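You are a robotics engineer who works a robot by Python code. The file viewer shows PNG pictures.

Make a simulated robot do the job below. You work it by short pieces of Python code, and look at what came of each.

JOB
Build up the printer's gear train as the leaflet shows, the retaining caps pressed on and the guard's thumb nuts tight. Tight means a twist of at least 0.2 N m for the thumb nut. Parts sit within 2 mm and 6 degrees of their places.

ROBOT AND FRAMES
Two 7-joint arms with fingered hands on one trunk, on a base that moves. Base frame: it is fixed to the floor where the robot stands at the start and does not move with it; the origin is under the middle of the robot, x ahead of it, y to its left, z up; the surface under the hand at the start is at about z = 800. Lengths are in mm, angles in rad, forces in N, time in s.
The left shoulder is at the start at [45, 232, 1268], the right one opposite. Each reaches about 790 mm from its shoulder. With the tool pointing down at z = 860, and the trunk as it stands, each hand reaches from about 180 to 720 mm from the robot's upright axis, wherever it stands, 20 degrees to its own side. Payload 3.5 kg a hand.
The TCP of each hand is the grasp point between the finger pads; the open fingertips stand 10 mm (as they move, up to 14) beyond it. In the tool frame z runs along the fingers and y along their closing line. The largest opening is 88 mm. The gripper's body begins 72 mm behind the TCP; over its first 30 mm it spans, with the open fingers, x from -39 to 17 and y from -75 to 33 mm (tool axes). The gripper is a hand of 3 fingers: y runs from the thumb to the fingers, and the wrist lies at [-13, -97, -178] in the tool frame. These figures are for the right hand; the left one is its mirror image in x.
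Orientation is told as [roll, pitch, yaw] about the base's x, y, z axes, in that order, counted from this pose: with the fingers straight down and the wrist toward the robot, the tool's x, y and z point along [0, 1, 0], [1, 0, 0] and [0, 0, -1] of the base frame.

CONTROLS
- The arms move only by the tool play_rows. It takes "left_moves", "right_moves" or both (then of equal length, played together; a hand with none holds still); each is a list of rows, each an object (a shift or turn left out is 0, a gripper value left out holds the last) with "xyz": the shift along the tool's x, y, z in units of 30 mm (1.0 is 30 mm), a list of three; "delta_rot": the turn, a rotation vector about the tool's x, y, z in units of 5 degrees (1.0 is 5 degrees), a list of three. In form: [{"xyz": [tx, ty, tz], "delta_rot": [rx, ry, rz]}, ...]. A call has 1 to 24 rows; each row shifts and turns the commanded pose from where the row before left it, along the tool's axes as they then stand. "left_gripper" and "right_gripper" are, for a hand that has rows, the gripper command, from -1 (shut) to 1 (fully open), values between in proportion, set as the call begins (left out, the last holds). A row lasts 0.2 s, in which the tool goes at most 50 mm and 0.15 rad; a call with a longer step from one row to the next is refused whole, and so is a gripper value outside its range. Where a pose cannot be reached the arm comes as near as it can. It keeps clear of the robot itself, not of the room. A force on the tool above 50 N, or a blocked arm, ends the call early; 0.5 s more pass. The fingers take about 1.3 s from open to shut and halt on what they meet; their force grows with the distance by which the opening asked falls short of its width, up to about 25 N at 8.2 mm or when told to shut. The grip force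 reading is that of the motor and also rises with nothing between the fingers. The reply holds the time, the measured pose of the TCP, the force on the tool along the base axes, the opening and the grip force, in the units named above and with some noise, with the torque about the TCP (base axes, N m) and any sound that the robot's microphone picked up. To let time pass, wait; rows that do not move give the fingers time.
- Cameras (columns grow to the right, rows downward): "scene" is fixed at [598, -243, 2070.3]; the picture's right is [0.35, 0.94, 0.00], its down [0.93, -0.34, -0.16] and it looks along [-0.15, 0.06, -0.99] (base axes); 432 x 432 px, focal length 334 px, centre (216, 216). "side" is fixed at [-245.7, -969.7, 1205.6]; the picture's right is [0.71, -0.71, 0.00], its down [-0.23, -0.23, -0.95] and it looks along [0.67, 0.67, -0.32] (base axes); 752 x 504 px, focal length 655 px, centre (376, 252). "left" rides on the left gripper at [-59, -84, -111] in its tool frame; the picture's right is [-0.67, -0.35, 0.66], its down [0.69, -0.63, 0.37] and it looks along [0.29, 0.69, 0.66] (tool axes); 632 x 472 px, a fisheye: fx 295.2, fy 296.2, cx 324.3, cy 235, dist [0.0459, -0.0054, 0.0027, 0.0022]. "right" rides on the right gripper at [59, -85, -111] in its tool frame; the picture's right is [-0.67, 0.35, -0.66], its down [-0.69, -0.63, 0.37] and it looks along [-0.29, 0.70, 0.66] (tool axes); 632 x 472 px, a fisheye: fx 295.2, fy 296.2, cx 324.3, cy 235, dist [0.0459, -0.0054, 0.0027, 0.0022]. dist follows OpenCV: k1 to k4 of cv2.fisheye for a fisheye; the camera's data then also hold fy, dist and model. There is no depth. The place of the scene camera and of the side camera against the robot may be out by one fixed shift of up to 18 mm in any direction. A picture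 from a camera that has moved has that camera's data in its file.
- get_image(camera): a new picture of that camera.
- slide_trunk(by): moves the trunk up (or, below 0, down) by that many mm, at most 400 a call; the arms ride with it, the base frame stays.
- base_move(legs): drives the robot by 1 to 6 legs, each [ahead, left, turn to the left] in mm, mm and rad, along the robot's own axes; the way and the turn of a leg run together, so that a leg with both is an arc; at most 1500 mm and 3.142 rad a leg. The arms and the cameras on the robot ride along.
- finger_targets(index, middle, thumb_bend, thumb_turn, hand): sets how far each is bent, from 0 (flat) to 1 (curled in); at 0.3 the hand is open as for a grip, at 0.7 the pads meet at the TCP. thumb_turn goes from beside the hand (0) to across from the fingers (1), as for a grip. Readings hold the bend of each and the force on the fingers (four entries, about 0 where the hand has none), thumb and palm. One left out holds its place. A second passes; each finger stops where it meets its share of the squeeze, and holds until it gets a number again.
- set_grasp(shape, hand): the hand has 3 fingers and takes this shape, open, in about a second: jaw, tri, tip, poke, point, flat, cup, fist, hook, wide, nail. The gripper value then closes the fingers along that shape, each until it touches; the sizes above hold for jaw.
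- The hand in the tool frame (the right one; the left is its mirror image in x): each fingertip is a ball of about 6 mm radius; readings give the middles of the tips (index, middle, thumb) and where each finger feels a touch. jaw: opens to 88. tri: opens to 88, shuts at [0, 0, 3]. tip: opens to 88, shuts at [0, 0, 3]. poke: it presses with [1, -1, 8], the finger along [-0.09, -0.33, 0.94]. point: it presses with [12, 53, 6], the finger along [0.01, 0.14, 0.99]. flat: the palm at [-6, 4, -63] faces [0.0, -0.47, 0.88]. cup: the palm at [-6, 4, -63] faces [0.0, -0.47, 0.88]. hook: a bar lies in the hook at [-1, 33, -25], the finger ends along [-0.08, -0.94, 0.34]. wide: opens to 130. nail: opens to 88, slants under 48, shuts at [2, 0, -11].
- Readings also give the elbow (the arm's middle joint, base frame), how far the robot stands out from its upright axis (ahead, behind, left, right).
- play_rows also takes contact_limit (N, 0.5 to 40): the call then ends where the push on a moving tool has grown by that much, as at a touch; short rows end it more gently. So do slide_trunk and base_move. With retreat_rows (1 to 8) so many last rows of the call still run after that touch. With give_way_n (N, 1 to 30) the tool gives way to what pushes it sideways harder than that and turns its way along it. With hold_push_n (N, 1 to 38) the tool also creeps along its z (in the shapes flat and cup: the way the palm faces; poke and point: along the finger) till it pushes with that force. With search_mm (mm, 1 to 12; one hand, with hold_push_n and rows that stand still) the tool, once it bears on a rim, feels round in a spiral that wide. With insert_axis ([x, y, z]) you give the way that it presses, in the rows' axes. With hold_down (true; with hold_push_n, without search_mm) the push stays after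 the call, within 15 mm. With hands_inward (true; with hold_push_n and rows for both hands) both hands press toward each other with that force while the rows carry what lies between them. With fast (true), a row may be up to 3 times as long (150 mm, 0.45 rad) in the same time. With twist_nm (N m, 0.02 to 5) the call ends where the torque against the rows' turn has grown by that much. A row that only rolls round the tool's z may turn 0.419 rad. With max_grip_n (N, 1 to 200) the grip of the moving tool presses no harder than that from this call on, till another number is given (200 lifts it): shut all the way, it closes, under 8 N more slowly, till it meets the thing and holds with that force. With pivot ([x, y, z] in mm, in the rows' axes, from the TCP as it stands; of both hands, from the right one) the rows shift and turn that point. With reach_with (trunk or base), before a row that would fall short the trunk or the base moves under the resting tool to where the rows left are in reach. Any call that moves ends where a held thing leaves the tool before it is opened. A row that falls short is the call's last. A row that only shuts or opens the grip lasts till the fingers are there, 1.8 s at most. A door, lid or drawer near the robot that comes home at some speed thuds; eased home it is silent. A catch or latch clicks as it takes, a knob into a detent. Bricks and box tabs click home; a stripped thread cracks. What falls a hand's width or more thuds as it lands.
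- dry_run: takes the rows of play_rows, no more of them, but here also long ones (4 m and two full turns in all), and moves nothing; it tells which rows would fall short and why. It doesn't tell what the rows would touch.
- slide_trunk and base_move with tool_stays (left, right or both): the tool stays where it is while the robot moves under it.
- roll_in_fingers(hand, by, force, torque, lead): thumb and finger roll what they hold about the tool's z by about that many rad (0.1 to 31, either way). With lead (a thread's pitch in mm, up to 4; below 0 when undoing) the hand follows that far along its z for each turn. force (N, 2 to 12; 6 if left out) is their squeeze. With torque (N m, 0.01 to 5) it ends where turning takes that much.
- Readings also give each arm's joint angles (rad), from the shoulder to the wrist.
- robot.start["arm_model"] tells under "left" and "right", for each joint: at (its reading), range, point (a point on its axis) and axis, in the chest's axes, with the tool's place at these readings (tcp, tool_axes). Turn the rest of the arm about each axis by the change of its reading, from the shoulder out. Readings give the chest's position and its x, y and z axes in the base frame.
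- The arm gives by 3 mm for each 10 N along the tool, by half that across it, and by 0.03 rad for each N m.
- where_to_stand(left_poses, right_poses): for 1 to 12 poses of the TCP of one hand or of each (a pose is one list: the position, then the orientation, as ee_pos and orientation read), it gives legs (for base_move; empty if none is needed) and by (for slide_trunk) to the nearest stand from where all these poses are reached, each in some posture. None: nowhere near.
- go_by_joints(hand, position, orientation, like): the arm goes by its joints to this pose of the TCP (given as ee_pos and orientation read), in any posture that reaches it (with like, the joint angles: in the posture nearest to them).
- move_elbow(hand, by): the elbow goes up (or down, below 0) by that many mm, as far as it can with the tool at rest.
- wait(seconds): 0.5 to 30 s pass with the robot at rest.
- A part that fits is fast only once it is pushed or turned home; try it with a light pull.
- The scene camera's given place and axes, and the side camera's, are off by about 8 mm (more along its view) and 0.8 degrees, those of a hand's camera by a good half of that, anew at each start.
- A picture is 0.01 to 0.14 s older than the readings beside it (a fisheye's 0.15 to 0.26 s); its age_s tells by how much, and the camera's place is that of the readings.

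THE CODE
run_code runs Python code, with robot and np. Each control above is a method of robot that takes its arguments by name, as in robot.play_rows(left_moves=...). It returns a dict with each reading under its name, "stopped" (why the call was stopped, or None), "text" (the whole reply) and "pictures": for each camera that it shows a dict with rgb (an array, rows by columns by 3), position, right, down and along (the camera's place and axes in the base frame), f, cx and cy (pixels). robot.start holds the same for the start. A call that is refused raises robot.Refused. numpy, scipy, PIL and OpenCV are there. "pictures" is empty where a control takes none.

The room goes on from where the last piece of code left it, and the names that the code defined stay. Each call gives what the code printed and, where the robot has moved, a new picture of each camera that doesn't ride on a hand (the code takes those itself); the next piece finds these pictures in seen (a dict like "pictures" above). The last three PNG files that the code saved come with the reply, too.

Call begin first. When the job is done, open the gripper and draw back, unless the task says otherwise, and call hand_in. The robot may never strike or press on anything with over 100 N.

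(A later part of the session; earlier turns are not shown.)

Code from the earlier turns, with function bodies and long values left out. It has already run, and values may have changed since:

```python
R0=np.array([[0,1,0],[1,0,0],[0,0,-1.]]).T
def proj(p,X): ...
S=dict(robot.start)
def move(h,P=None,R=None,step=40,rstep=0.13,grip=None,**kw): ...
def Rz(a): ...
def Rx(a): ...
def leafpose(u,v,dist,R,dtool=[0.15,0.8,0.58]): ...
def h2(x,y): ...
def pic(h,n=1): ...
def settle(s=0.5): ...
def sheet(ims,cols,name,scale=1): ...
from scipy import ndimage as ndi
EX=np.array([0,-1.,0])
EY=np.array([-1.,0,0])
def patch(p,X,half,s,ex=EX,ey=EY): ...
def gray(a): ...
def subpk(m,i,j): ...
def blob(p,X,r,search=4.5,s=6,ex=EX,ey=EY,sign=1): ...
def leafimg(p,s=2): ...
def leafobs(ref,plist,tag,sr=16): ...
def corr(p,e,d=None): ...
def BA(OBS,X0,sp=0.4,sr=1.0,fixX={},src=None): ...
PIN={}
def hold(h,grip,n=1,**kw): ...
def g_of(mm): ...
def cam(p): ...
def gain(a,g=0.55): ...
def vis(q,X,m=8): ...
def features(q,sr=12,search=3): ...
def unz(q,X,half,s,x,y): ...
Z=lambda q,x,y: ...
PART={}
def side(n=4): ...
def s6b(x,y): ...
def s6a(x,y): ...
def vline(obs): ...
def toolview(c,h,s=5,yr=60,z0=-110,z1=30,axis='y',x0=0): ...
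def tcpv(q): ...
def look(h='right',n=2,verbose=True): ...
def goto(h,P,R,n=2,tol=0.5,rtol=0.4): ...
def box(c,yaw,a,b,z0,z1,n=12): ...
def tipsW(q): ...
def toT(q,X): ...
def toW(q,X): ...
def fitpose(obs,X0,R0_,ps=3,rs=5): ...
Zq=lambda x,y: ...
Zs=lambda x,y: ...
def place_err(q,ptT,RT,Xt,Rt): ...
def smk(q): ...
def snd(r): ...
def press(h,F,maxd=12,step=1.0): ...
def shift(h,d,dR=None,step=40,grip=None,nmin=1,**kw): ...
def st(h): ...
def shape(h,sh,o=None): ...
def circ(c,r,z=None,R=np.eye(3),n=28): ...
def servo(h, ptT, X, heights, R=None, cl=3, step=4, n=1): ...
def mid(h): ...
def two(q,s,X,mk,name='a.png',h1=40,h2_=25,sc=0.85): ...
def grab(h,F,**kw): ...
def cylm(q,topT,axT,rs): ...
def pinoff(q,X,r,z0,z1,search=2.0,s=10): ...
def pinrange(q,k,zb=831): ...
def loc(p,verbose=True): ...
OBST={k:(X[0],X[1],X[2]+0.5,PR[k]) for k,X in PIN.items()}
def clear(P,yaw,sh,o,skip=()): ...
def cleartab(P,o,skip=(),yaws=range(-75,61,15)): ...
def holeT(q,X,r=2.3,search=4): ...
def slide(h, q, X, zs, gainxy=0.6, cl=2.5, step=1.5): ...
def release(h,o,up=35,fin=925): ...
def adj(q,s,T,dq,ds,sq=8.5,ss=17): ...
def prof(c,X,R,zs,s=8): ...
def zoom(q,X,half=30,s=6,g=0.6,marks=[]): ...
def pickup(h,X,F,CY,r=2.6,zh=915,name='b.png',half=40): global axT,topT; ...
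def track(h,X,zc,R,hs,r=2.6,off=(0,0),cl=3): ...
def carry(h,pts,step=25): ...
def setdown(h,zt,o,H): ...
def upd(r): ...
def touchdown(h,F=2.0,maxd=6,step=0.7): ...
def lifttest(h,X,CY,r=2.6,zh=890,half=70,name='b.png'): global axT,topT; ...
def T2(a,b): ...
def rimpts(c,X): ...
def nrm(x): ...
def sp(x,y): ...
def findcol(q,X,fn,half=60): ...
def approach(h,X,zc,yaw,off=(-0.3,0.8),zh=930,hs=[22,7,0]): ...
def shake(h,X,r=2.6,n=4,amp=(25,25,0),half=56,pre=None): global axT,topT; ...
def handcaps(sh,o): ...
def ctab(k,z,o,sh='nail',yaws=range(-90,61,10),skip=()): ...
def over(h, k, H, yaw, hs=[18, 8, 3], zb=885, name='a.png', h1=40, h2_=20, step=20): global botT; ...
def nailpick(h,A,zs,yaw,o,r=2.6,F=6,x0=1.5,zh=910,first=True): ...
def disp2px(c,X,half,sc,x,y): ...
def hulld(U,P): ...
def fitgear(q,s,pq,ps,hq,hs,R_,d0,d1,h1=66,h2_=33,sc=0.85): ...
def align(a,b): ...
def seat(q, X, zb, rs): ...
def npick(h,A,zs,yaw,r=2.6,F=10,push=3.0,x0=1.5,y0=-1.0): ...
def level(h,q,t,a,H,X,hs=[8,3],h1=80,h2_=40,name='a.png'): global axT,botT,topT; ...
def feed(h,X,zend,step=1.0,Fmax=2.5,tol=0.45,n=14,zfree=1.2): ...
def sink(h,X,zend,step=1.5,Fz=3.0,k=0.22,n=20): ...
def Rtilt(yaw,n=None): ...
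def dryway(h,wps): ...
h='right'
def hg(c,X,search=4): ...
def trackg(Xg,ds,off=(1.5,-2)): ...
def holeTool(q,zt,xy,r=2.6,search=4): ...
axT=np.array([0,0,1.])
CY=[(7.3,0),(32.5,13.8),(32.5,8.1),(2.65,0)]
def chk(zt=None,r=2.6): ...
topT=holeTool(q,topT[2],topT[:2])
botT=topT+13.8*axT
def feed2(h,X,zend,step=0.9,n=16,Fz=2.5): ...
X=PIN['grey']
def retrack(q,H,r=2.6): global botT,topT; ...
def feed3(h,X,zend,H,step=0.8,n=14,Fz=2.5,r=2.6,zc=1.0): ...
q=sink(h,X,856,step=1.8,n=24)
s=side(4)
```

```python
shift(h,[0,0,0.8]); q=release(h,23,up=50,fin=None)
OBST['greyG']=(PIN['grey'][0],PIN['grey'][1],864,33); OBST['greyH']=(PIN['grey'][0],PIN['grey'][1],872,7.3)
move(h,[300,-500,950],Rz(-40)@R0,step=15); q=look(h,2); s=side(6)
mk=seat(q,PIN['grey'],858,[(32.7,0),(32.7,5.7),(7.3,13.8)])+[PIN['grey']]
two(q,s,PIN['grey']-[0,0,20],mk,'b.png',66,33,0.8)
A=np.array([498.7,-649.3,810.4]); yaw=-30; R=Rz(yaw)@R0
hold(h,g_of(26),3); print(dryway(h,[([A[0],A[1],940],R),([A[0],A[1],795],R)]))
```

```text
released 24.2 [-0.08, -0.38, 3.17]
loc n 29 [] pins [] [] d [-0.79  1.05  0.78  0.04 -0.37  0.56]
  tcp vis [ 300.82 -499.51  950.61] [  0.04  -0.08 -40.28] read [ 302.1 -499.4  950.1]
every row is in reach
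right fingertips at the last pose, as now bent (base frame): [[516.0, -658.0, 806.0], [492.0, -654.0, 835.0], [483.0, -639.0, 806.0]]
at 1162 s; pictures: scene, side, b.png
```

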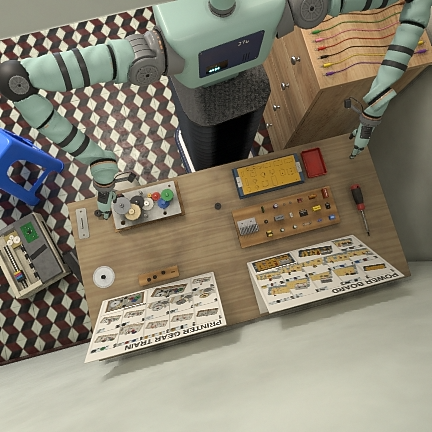

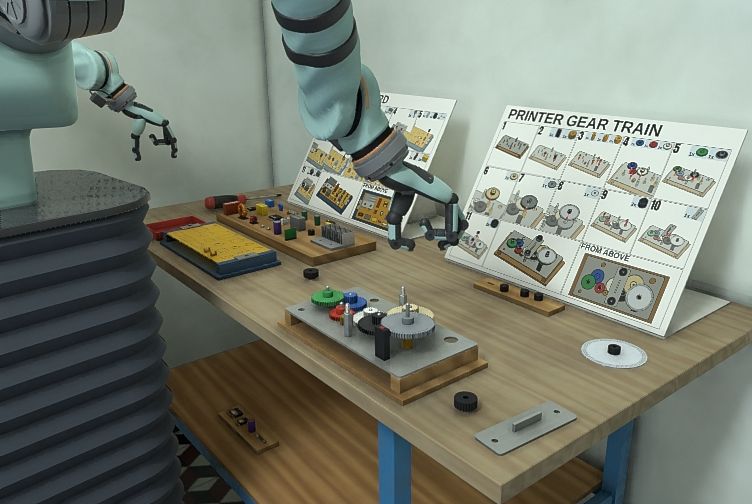

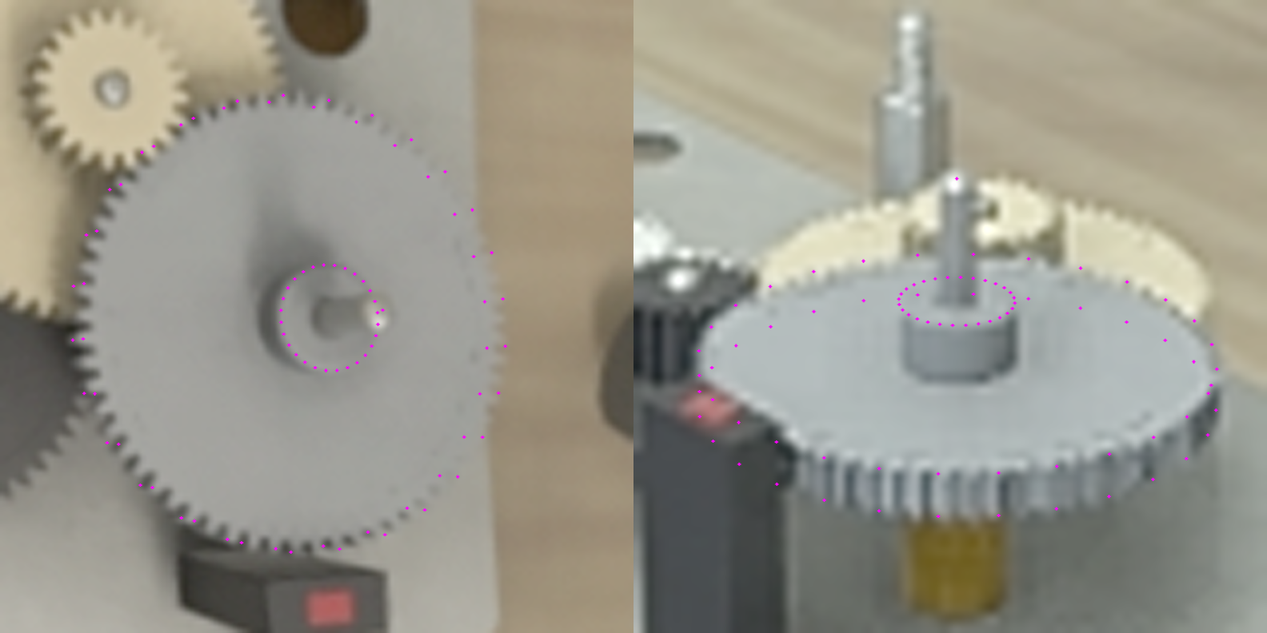

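```python
yaw=-35; R=Rz(yaw)@R0
q=approach(h,A,801.6+7.2,yaw,off=(1.5,-2),zh=940,hs=[26,13]); s=side(6)
A=holeT(q,A,2.6)
two(q,s,A,seat(q,A,800.4,[(41,1),(7.3,10),(7.3,1),(2.65,10)]),'a.png',100,40,0.9); print(S[h+'_elbow'])
```

```text
at [ 0.61  1.67 25.89] d [-0.88  0.86 -1.1 ] F [-0.31, -0.17, -0.38]
  at [ 0.5 -0.5 13.7] d [-0.6  -0.2   0.02] F [0.16, 0.03, 0.24]
  hole None
[198.7, -462.5, 1120.1]
at 1169 s; pictures: scene, side, a.png
```

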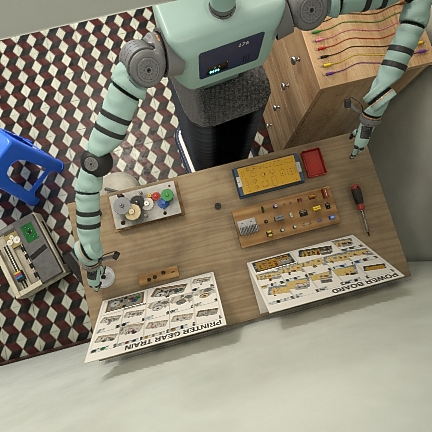

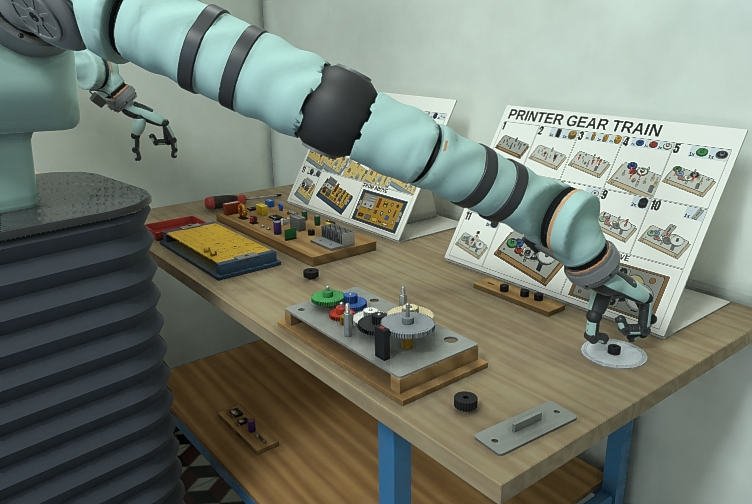

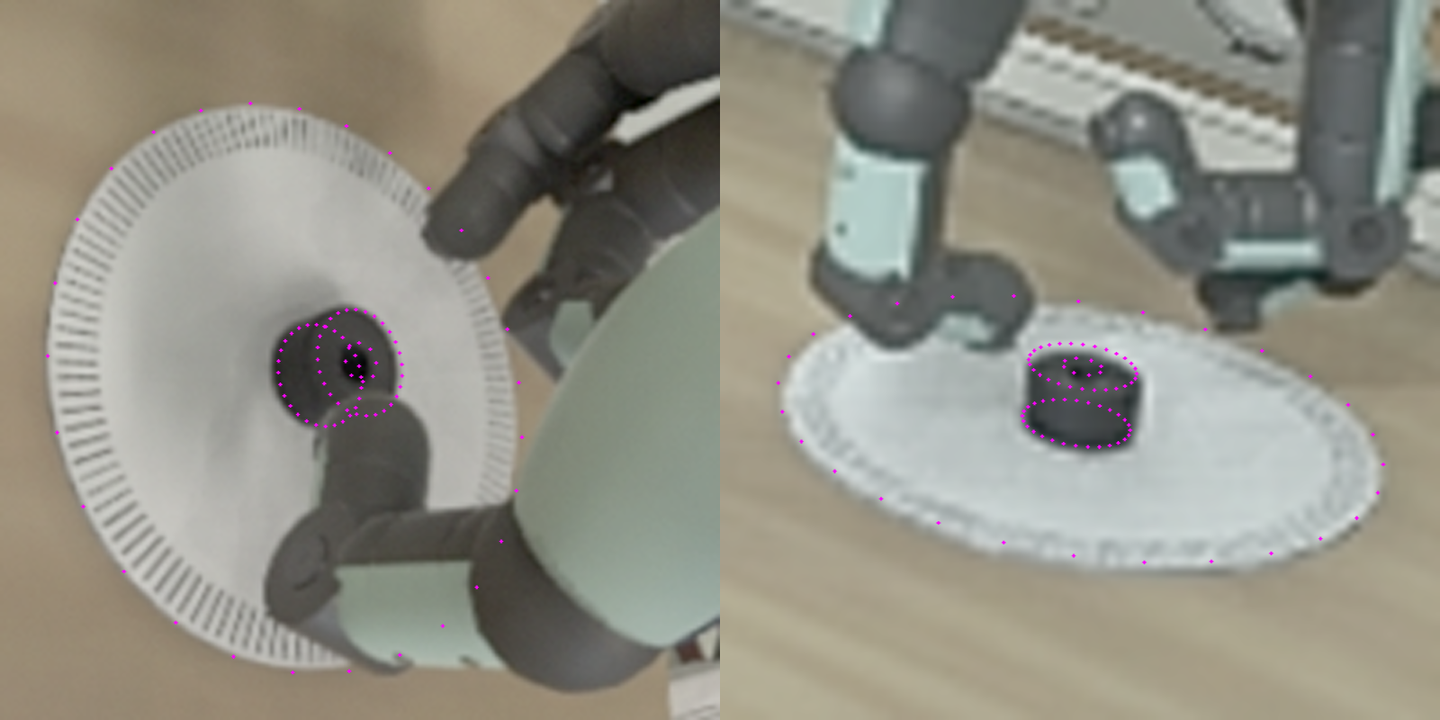

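```python
CLIP=False
def blob(p,X,r,search=4.5,s=6,ex=EX,ey=EY,sign=1):
    half=search+3*r+3
    g=gray(patch(p,X,half,s,ex,ey))
    yy,xx=np.mgrid[:g.shape[0],:g.shape[1]]; rr=np.hypot(xx-half*s,yy-half*s)
    if CLIP: g=np.minimum(g,np.percentile(g[rr<5.5*s],55))
    L=sign*ndi.gaussian_laplace(g,r*s/1.4)*(r*s/1.4)**2
    M=np.where(rr<search*s,L,-1e9)
    i,j=np.unravel_index(M.argmax(),M.shape)
    if L[i,j]<L[i-1:i+2,j-1:j+2].max(): return None
    x,y=subpk(L,i,j)
    Y=np.array(X)+(x/s-half)*ex+(y/s-half)*ey
    return proj(p,Y),L[i,j],Y
CLIP=True; A[2]=809.6; A=holeT(q,A,2.6); assert np.linalg.norm(A[:2]-[498.7,-649.3])<2.5
CY=[(7.3,0),(40.7,9.2),(7.3,8.2),(2.65,0)]
A=npick(h,A,801.4,yaw,y0=-2,x0=1.8)
q=look(h,1,False); T0=toT(q,A); T0[1]=mid(h)[1]; A2=holeT(q,toW(q,T0),2.6,4)
shake(h,A2,n=2,amp=(-20,10,0),half=70)
```

```text
hole (array([ 498.3 , -648.98,  809.6 ]), 16.9)
  hole (array([ 498.32, -649.04,  809.6 ]), 15.4)
  at [-0.78  0.81  5.21] [0.1, 0.4, 0.02]
  hole (array([ 498.45, -649.19,  809.6 ]), 17.1)
  at [-0.65 -0.78  0.71] [0.03, -0.16, 0.02]
  hole (array([ 498.43, -649.25,  809.6 ]), 16.5)
in tool [  2.75  -1.9  -10.99] tips z [808.6  838.5  810.01]
   z [499.2, -651.1, 798.9] [0.3, -0.19, -0.03] [0.1, 0.0, 0.0, 0.0, 0.0, 0.1] None
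   z [499.3, -653.0, 799.2] [-0.05, -0.55, -0.24] [0.0, 0.0, 0.1, 0.0, 0.0, 0.0] None
   z [499.4, -653.0, 799.1] [0.2, -0.26, -0.14] [0.0, 0.0, 0.1, 0.0, 0.1, 0.0] None
   z [499.4, -653.0, 797.4] [0.41, -0.08, 1.83] [1.8, 0.0, 0.0, 0.0, 0.0, 0.1] [[4.9, 16.7, -4.2], None, None]
8.6 [[5.2, 8.1, -10.0], [-6.8, -2.0, -48.8], [1.9, -14.8, -10.4]] [13.5, 0.1, 0.0, 0.0, 11.4, 0.1] [[5.8, 5.9, -7.0], None, [2.7, -10.8, -9.7]] [-0.3, -0.62, 3.35]
  hole (array([ 498.65, -646.66,  809.6 ]), 14.5)
  hole (array([ 498.63, -646.67,  809.6 ]), 16.9)
start [  4.34  -3.6  -12.91]
3.8 [-0.66 -0.78  0.  ] [4.2, 0.1, 0.0, 0.0, 4.5, 0.0] [3.5, 6.9, -11.1] [2.5, -16.6, -11.3] [[3.5, 3.1, -10.2], None, [2.0, -12.5, -11.2]]
6.6 [-1.11 -0.9  -0.  ] [3.9, 0.0, 0.0, 0.1, 4.2, 0.0] [2.8, 6.1, -10.9] [2.1, -17.7, -11.8] [[2.5, 2.8, -9.7], None, [1.8, -12.8, -11.9]]
at 1188 s; pictures: scene, side, a.png
```

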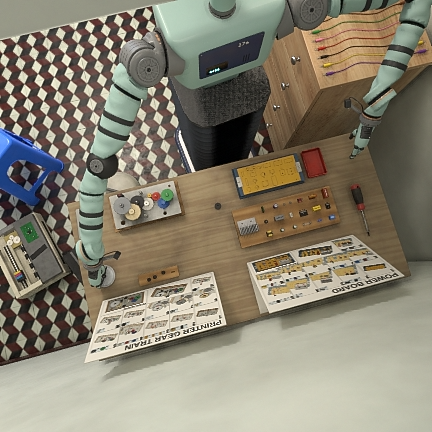

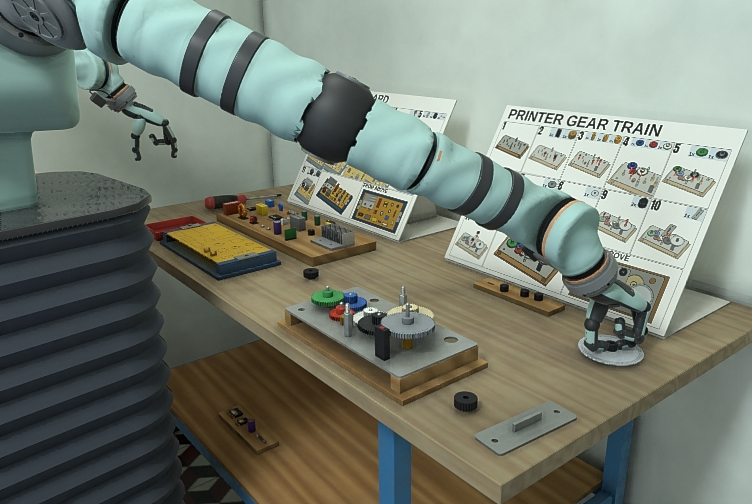

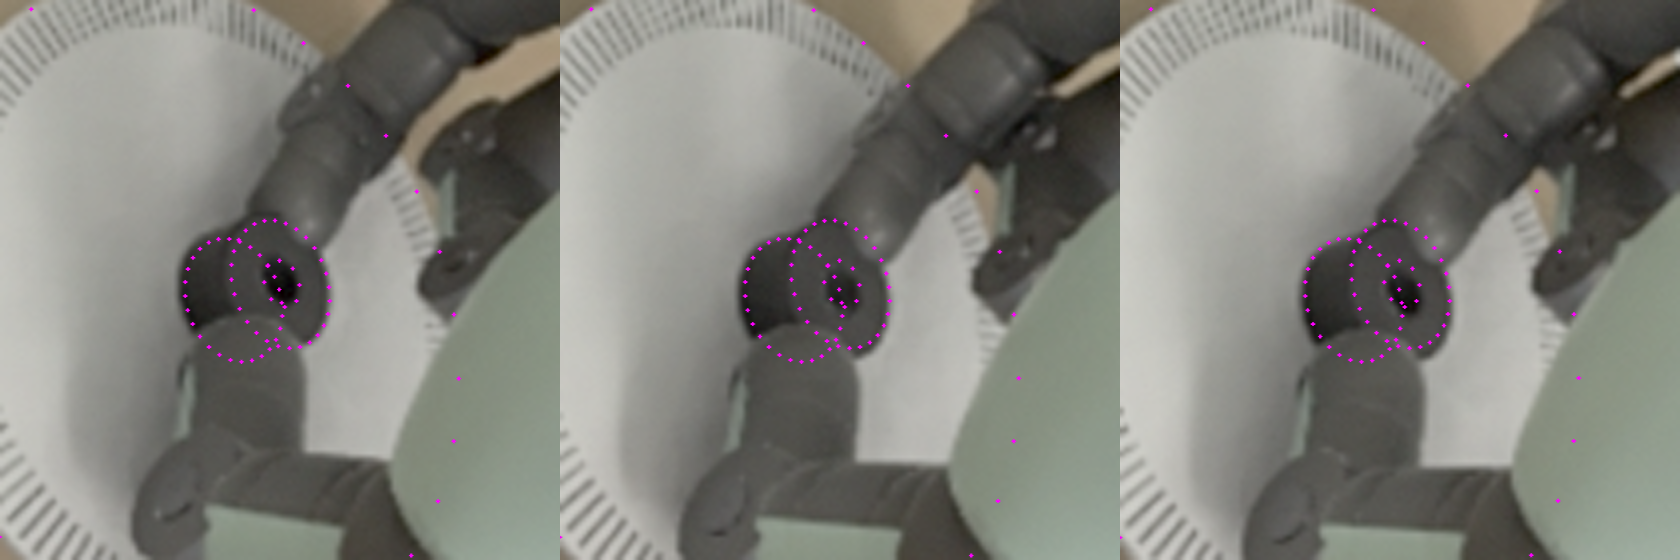

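```python
q=look(h,1,False); retrack(q,9.2); print(topT)
shift(h,[0,0,4]); 
for P,yw in [([460,-620,808],-40),([425,-590,808],-50)]:
    move(h,P,Rz(yw)@R0,step=12,rstep=0.06); q=chk()
settle(3); q=chk(); s=side(4); two(q,s,toW(q,botT),cylm(q,topT,axT,CY),'a.png',100,40,0.9)
```

```text
[  3.3   -4.47 -12.91]
drift [-0.1   0.82 -0.  ] [8.9, 0.0, 0.0, 0.0, 9.5, 0.0] [2.9, 6.7, -10.0] [1.8, -14.7, -10.8] [[2.0, 4.3, -8.3], None, [1.6, -11.3, -10.5]] [-0.3, 0.09, 0.05]
drift [-0.1   0.82  0.  ] [8.8, 0.0, 0.0, 0.0, 9.4, 0.1] [2.9, 6.7, -10.0] [1.8, -14.7, -10.8] [[2.7, 4.5, -8.2], None, [1.5, -10.2, -9.7]] [0.65, -0.1, -0.33]
drift [-0.08  0.86 -0.  ] [8.9, 0.0, 0.1, 0.1, 9.4, 0.0] [2.9, 6.7, -10.0] [1.8, -14.7, -10.8] [[1.8, 3.7, -8.6], None, [0.9, -11.2, -9.7]] [-0.1, -0.03, -0.29]
at 1196 s; pictures: scene, side, a.png
```

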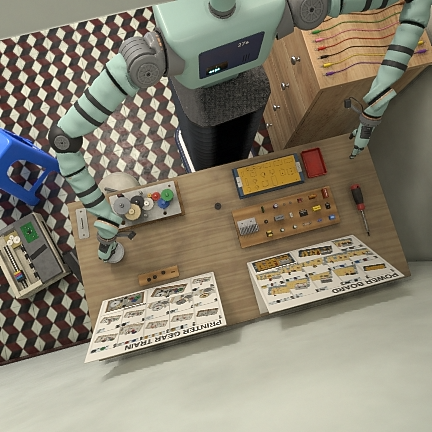

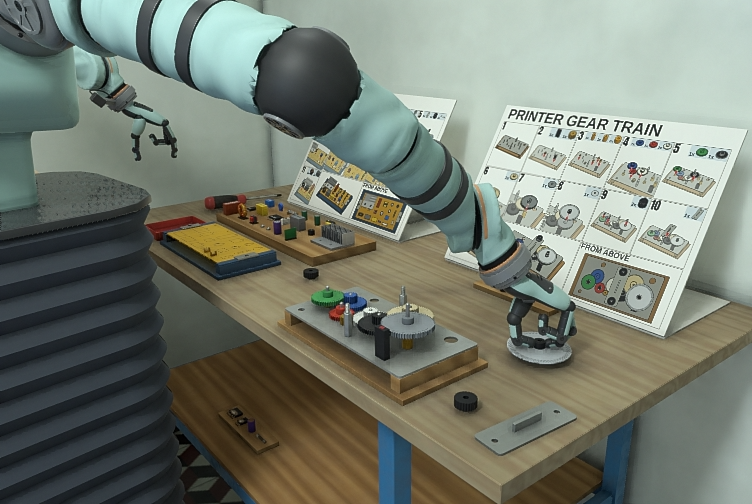

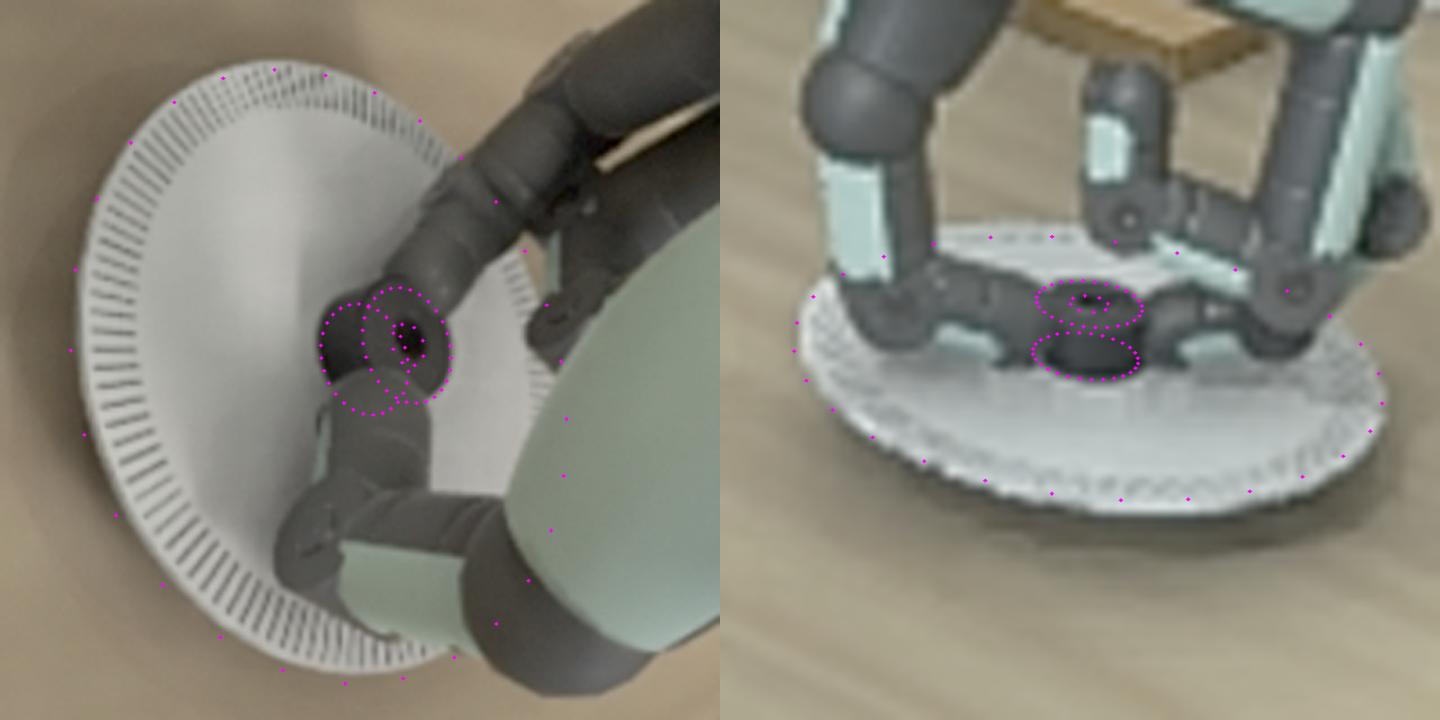

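```python
pq=[(265,60),(215,68),(165,100),(125,150),(95,215),(79,300),(82,385),(105,465),(150,550),(215,625),(290,667),(360,675),(430,660),(340,78),(400,105),(455,155),(525,245),(540,300)]
ps=[(x-720,y) for x,y in [(797,325),(810,385),(870,438),(960,480),(1060,506),(1160,516),(1260,506),(1340,472),(1385,415),(1365,355),(1000,222),(940,226),(1080,228)]]
t_,a_=fitgear(q,s,pq,ps,(411,338),(1090-720,300),40.7,8.2,9.2,100,40,0.9); print(t_)
topT,axT=t_.copy(),a_.copy(); botT=topT+9.2*axT
r=move(h,[425,-590,905],step=14); q=chk(); assert S[h+'_finger forces'][0]>3
r=move(h,[290,-490,905],Rz(-55)@R0,step=14); q=chk(); assert S[h+'_finger forces'][0]>3
retrack(q,9.2)
q,s=level(h,q,topT,axT,9.2,PIN['grey'],[14,8],100,40)
```

```text
shift [-0.01  0.96  0.4 ] axis [ 0.04 -0.03  1.  ] tilt 3.1 dr 0.02 rms 1.15
[  3.29  -3.51 -12.51]
drift [-0.28  0.15 -0.  ] [8.5, 0.1, 0.0, 0.1, 8.9, 0.1] [2.9, 6.7, -10.0] [1.8, -14.7, -10.8] [[2.1, 3.4, -8.6], None, [1.5, -11.1, -9.8]] [-0.1, -0.1, -0.11]
drift [-0.15  0.24  0.  ] [8.3, 0.1, 0.0, 0.1, 8.8, 0.0] [2.9, 6.7, -10.0] [1.8, -14.7, -10.8] [[1.4, 4.6, -9.0], None, [1.0, -10.3, -11.2]] [-0.04, -0.09, -0.2]
  at [ 0.2   1.07 14.09] d [-0.64  0.35 -0.7 ] F [0.13, -0.27, -0.1]
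  at [-0.48 -1.51  8.49] d [-0.6   0.4  -0.49] F [-0.5, -0.27, 0.25]
tilt 0.25 [4.4, 0.0, 0.0, 0.0, 4.6, 0.1]
at 1205 s; pictures: scene, side, a.png
```

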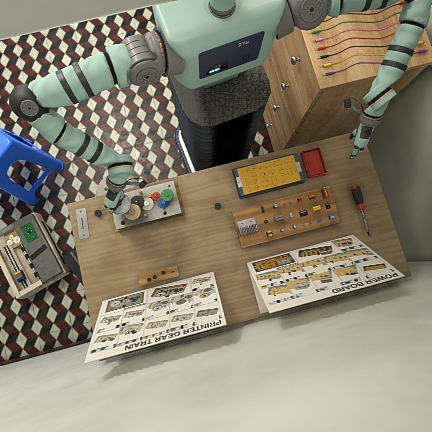

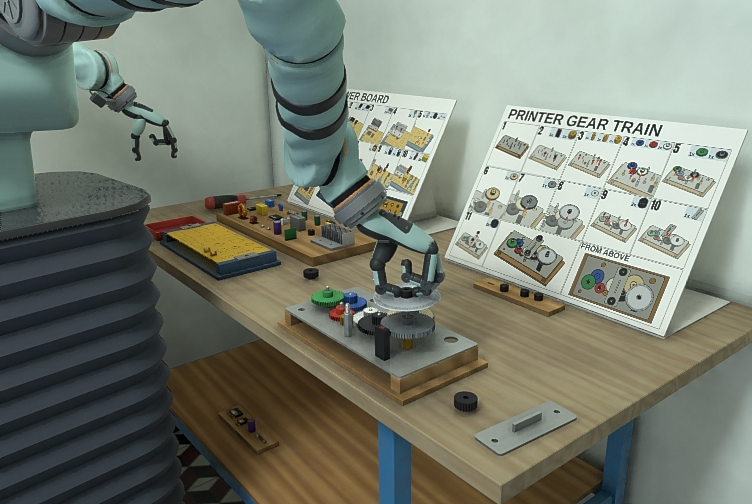

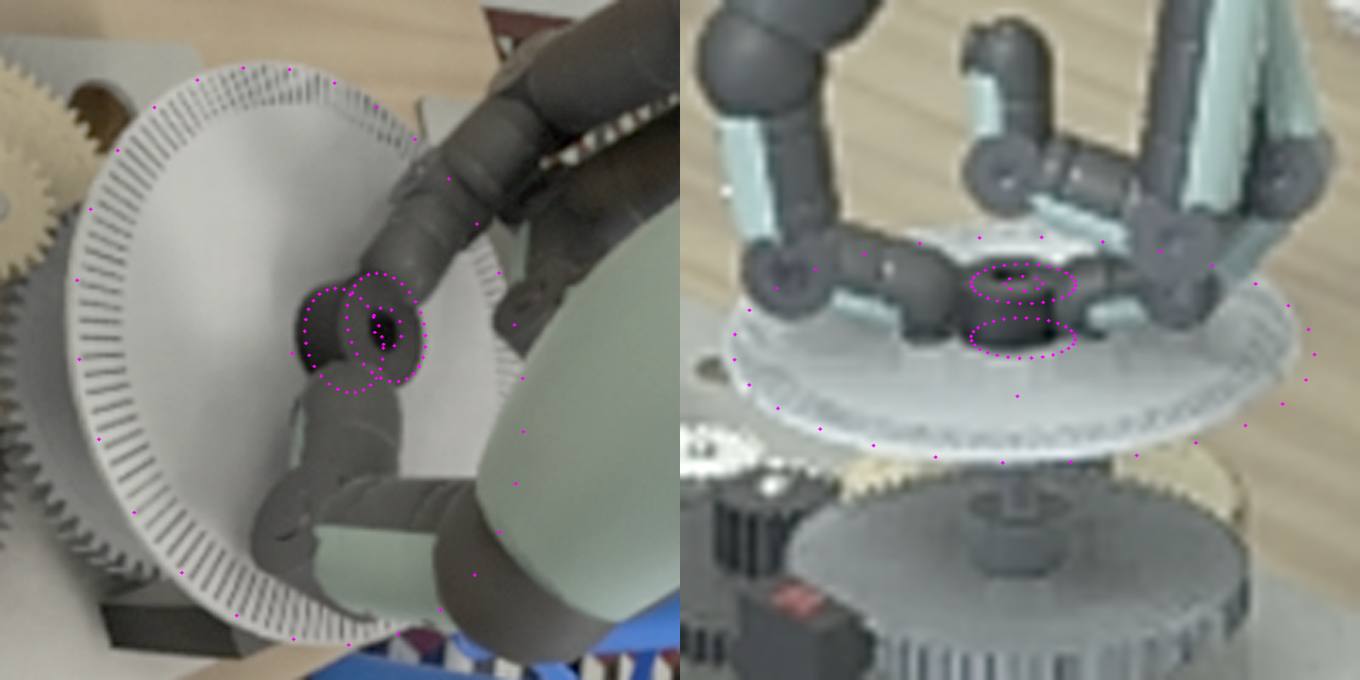

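```python
pq=[(260,62),(205,72),(150,105),(108,160),(80,225),(67,310),(72,390),(97,465),(140,540),(200,602),(270,638),(340,646),(400,634),(335,78),(385,108),(420,140),(490,240),(508,290)]
ps=[(x-680,y) for x,y in [(722,340),(735,378),(790,418),(880,448),(1000,462),(1120,452),(1220,420),(1285,375),(1300,335),(1275,290),(940,232),(1060,225)]]
t_,a_=fitgear(q,s,pq,ps,(384,330),(1011-680,274),40.7,8.2,9.2,100,40,0.85); print(t_,toW(q,t_+9.2*a_)-X)
q,s=level(h,q,t_,a_,9.2,PIN['grey'],[4.5],100,40); print(retrack(q,9.2),toW(q,botT)-X)
```

```text
shift [ 0.8  -1.46 -0.49] axis [ 0.05 -0.01  1.  ] tilt 1.2 dr -0.25 rms 0.71
[  3.94  -4.72 -13.  ] [-0.45  0.04  8.91]
  at [-0.05  0.2   5.11] d [-0.23  0.06 -0.51] F [-0.21, -0.08, -0.31]
tilt 0.17 [4.5, 0.1, 0.1, 0.0, 4.5, 0.0]
[  3.68  -4.69 -13.  ] [-0.25  0.02  5.13]
at 1207 s; pictures: scene, side, a.png
```

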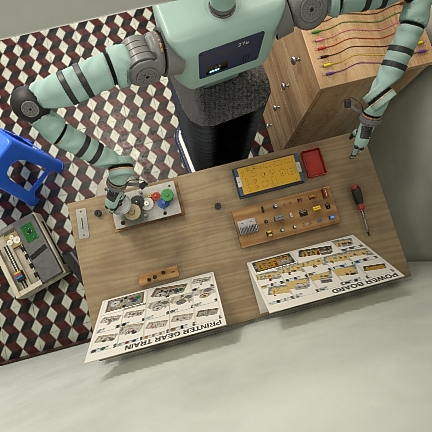

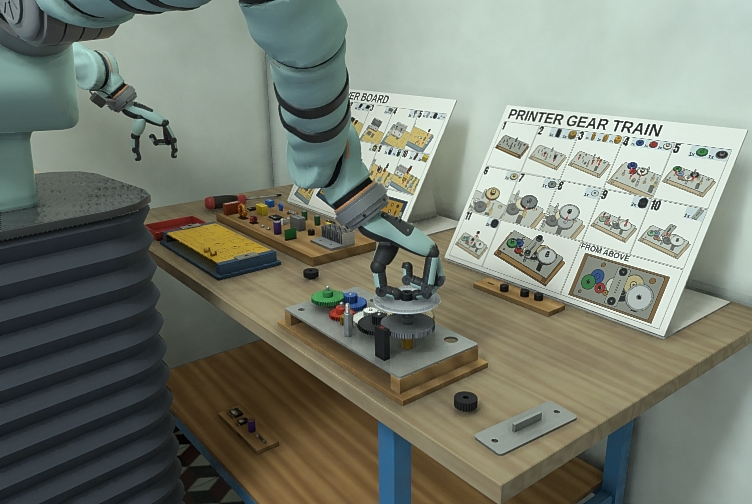

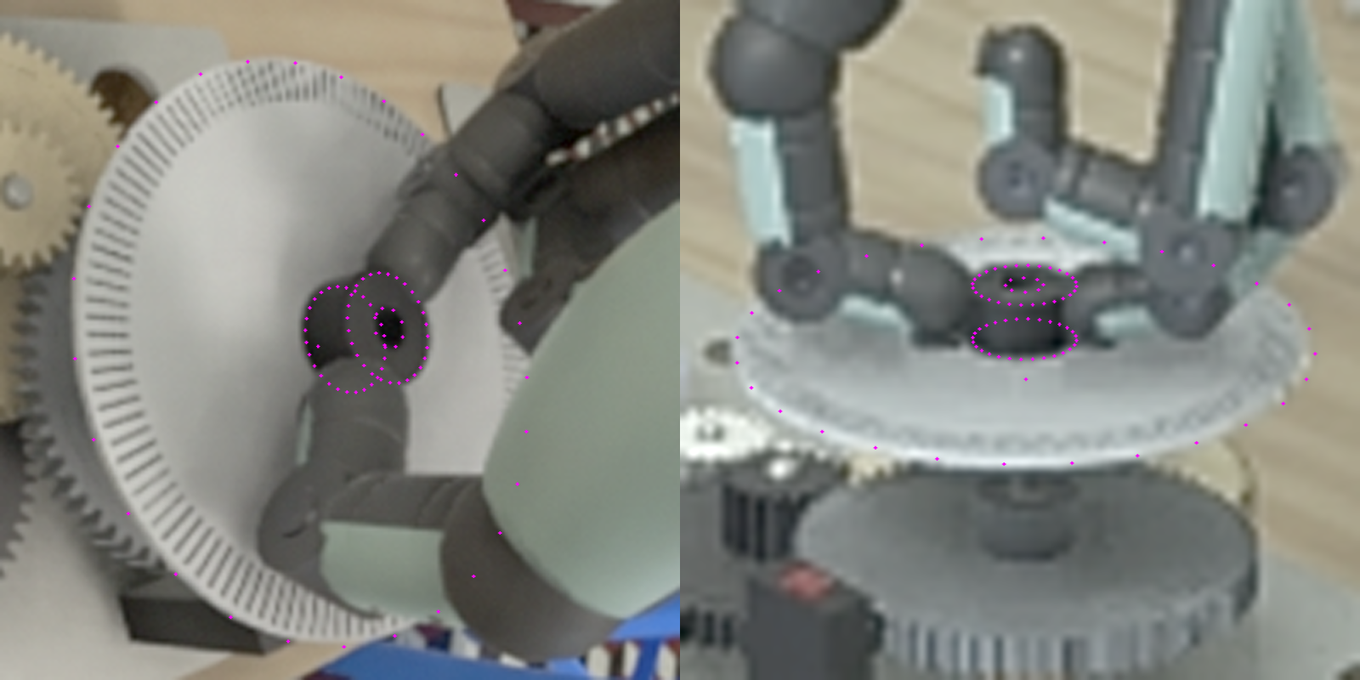

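```python
q=feed3(h,X+[0.4,0,0],X[2]-4,9.2,n=18)
f=np.array(S[h+'_mean force'])
if f[2]<1.5 and toW(q,botT)[2]<X[2]-2.5: q=sink(h,X,870,step=1.5,Fz=2.5)
s=side(6); two(q,s,toW(q,botT),cylm(q,topT,axT,CY)+[X],'a.png',100,40)
```

```text
start [-0.67 -0.06  4.99]
   [ 0.35 -0.52  3.54] [ 0.    0.05 -0.25] 3.8 [ 3.61 -4.49]
   [ 0.69 -0.33  2.85] [-0.16  0.07 -0.13] 3.8 [ 3.58 -4.47]
   [-0.75  0.59  2.74] [-0.17  0.06  0.04] 3.8 [ 3.56 -4.46]
   [ 0.3  -0.04  1.13] [-0.16  0.54  0.01] 3.7 [ 3.6  -4.47]
   [ 0.25 -0.05  1.13] [ 0.06 -0.05 -0.1 ] 3.8 [ 3.6  -4.49]
   [-0.49  0.27  0.64] [ 0.5  -1.23  1.81] 9.7 [ 3.63 -4.15]
   [-0.73 -0.13  0.25] [ 0.71 -1.61  1.46] 6.6 [ 3.32 -3.94]
   [-0.11 -1.54  0.52] [ 0.13  0.09 -0.25] 4.2 [ 3.44 -4.09]
   [ 0.39 -1.04  0.01] [-0.13 -0.04 -0.28] 4.4 [ 3.43 -4.07]
   [ 0.47 -0.82  0.41] [-0.1   0.26 -0.02] 4.3 [ 3.42 -4.08]
   [-0.26 -0.36  0.38] [ 0.3  -0.3   0.31] 4.7 [ 3.42 -4.07]
   [-0.04 -0.38  0.23] [ 0.07 -0.9   1.62] 5.7 [ 3.43 -3.99]
   [ 0.87 -0.2   0.12] [ 0.13 -1.96  3.86] 11.3 [ 4.35 -3.37]
at 1220 s; pictures: scene, side, a.png
```

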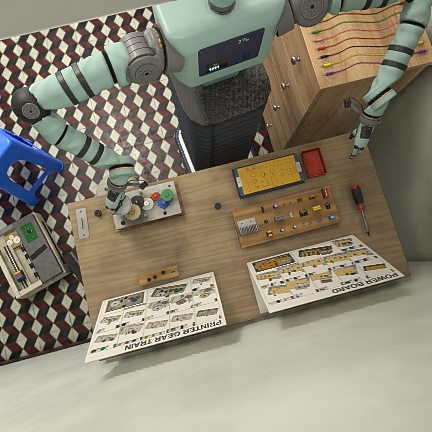

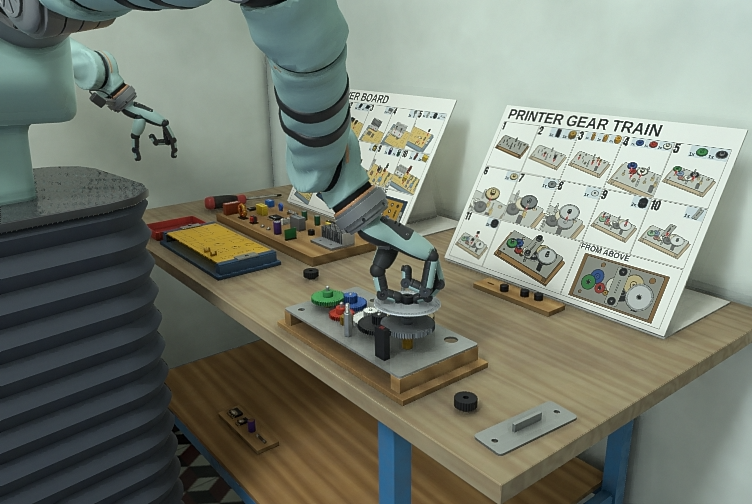

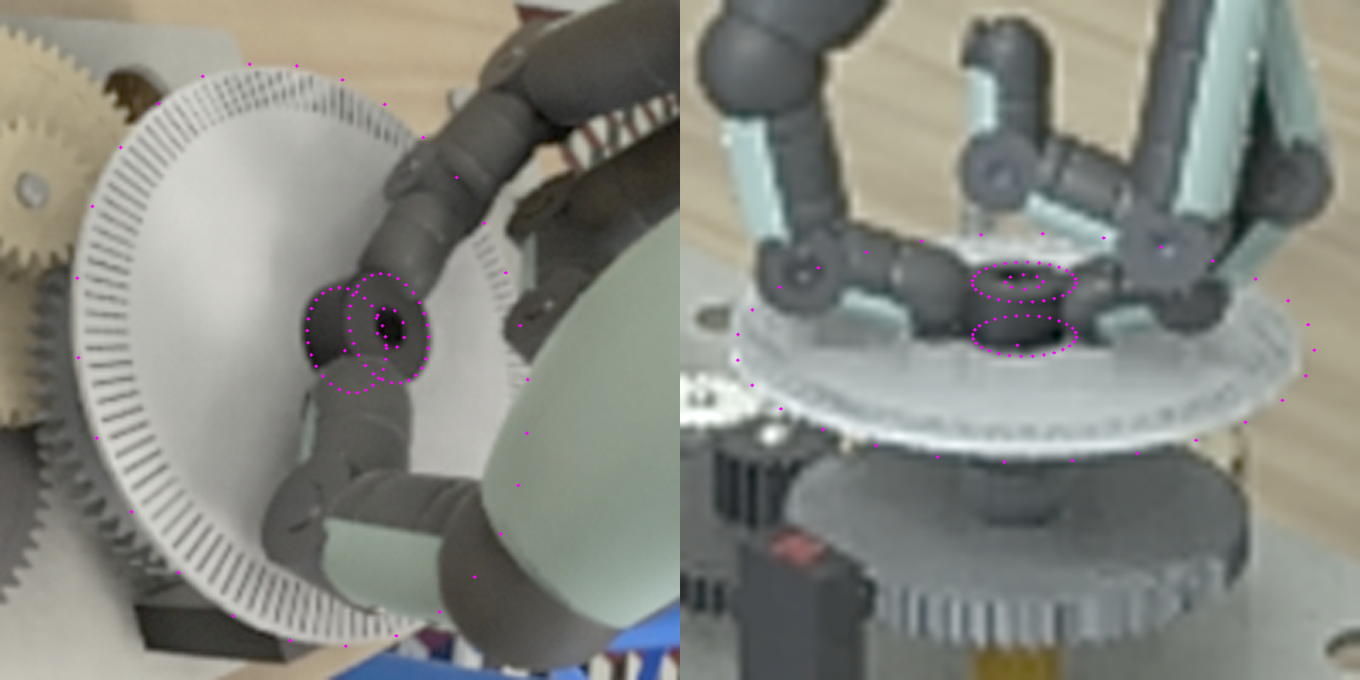

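```python
shift(h,[-0.3,-1.0,0.6]); 
q=feed3(h,X+[0.6,-1.1,0],X[2]-4,9.2,n=14)
f=np.array(S[h+'_mean force'])
if f[2]<1.5 and toW(q,botT)[2]<X[2]-2.5: q=sink(h,X,870,step=1.5,Fz=2.5)
s=side(6); two(q,s,toW(q,botT),cylm(q,topT,axT,CY)+[X],'a.png',100,40)
```

```text
start [0.7  1.09 0.11]
   [-1.09  1.48 -0.19] [ 0.77 -1.39 -0.42] 4.2 [ 4.14 -4.58]
   [-1.04  1.55 -0.08] [ 1.09 -1.34 -0.85] 4.6 [ 4.26 -4.62]
   [-1.02  1.15 -0.47] [ 0.86 -1.17  0.14] 4.7 [ 3.97 -4.44]
   [-0.13  0.62 -0.18] [-0.05 -0.53  0.06] 3.5 [ 3.87 -4.75]
   [-0.19 -0.14 -0.09] [0.19 0.   0.09] 3.5 [ 3.87 -4.78]
   [-0.76 -0.37 -0.62] [ 0.43  0.51 -0.18] 4.6 [ 3.14 -4.63]
   [-0.25 -0.55 -0.67] [-0.18 -0.41 -0.31] 4.2 [ 3.51 -4.56]
   [ 0.15 -0.19 -1.17] [-0.03 -0.26 -0.13] 4.1 [ 3.5  -4.55]
   [-0.75  0.67 -1.43] [-0.11  0.11 -0.29] 4.1 [ 3.51 -4.56]
   [-0.71  0.49 -2.34] [-0.83 -0.3  -0.13] 4.2 [ 3.51 -4.5 ]
   [-0.73  0.53 -2.33] [-0.14 -0.34 -0.17] 4.2 [ 3.51 -4.52]
   [ 0.51 -0.03 -3.38] [-0.2   0.03  0.09] 3.5 [ 3.54 -4.68]
   [-0.11 -0.2  -4.34] [0.31 0.09 0.08] 3.8 [ 3.52 -4.79]
   [ 0.47 -1.69] 882.6 [0.26 1.2  0.65] 3.7
   [ 0.49 -1.8 ] 881.2 [-1.89  2.96  0.66] 9.7
   [ 0.16 -1.57] 879.6 [-2.08  0.87  0.21] 9.7
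   [-0.02 -0.78] 877.7 [ 0.25 -0.12 -0.01] 4.6
   [-0.84 -0.2 ] 876.3 [-0.17 -0.24 -0.39] 4.6
   [ 0.01 -0.41] 875.6 [-0.19 -0.55 -0.14] 4.8
   [ 0.2  -0.28] 873.4 [ 0.68 -0.74 -0.24] 4.5
   [-0.29 -0.72] 872.2 [-0.1  -0.27  0.93] 4.8
   [-0.51 -0.19] 872.5 [-0.6  -0.27  3.63] 9.8
at 1243 s; pictures: scene, side, a.png
```

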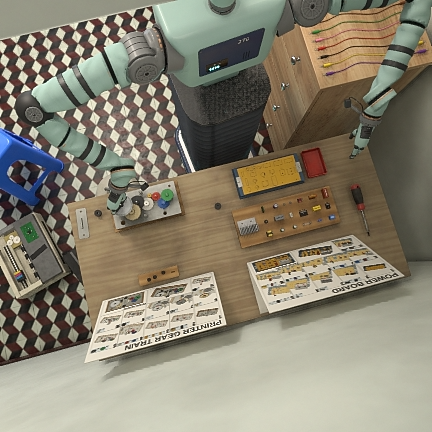

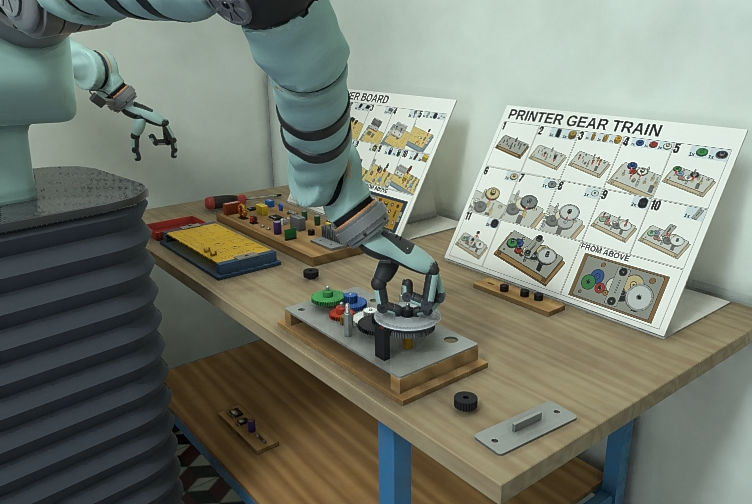

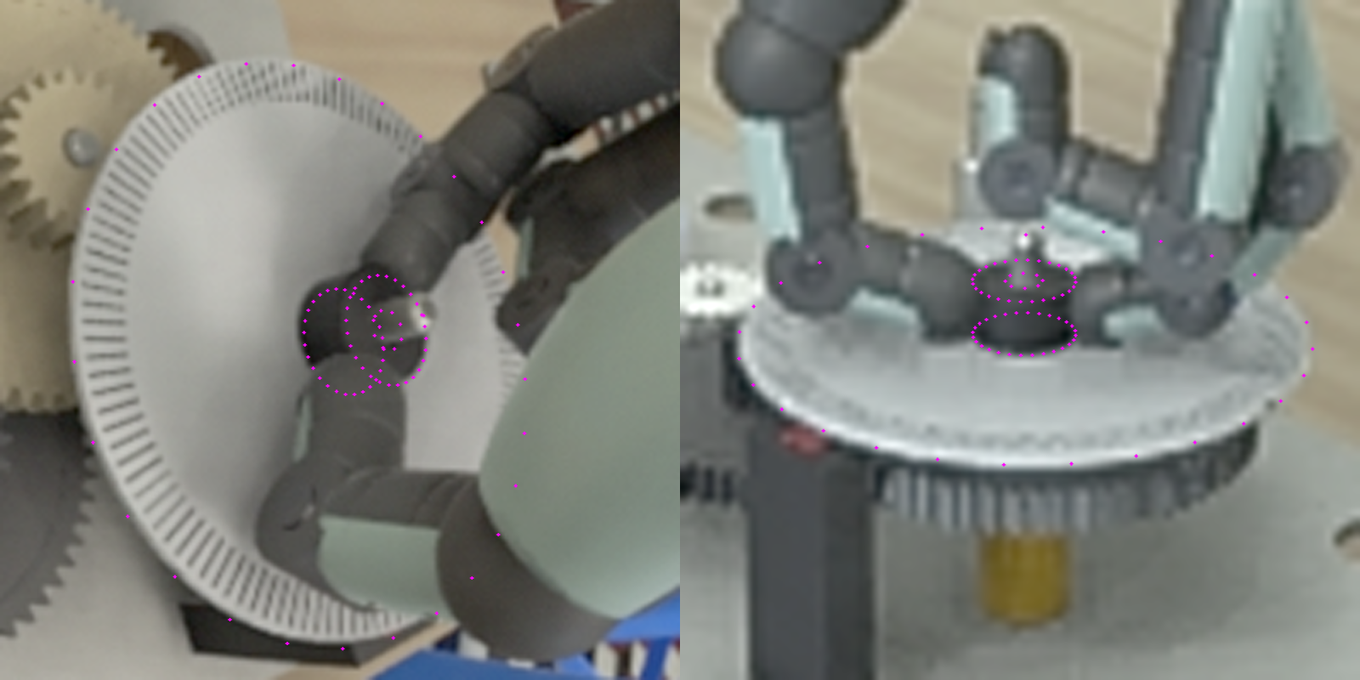

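```python
shift(h,[0,0,1.2]); q=release(h,24,up=45,fin=None)
OBST['discG']=(PIN['grey'][0],PIN['grey'][1],873.5,41); OBST['discH']=(PIN['grey'][0],PIN['grey'][1],881.5,7.3)
move(h,[310,-500,960],Rz(-30)@R0,step=15); q=look(h,2); s=side(6)
mk=seat(q,PIN['grey'],872,[(40.7,1),(7.3,9.2),(7.3,1)])+[PIN['grey']]
two(q,s,PIN['grey']-[0,0,14],mk,'b.png',66,40,0.8)
move(h,[535,-470,890],Rz(0)@R0,step=25); q=look(h,3); s=side(8)
caps=[PART['cap%d'%i] for i in(1,2,3)]
mk=sum([seat(q,c,808.8,[(6.2,0),(6.2,9)]) for c in caps],[])
two(q,s,caps[1],mk,'a.png',80,40,1.0); qc=[q]
```

```text
released 24.5 [0.01, 0.21, -0.19]
loc n 42 [] pins [] [] d [-0.73  0.4   0.38  0.07 -0.26  0.14]
  tcp vis [ 308.62 -499.69  960.03] [  0.05   0.13 -29.98] read [ 308.9 -501.2  959.5]
loc n 25 [] pins [] [] d [ 0.27  0.84  0.18 -0.21 -0.02  1.4 ]
  tcp vis [ 536.45 -469.92  890.58] [-0.12 -0.31 -0.03] read [ 535.8 -470.7  889.4]
at 1254 s; pictures: scene, side, b.png, a.png
```

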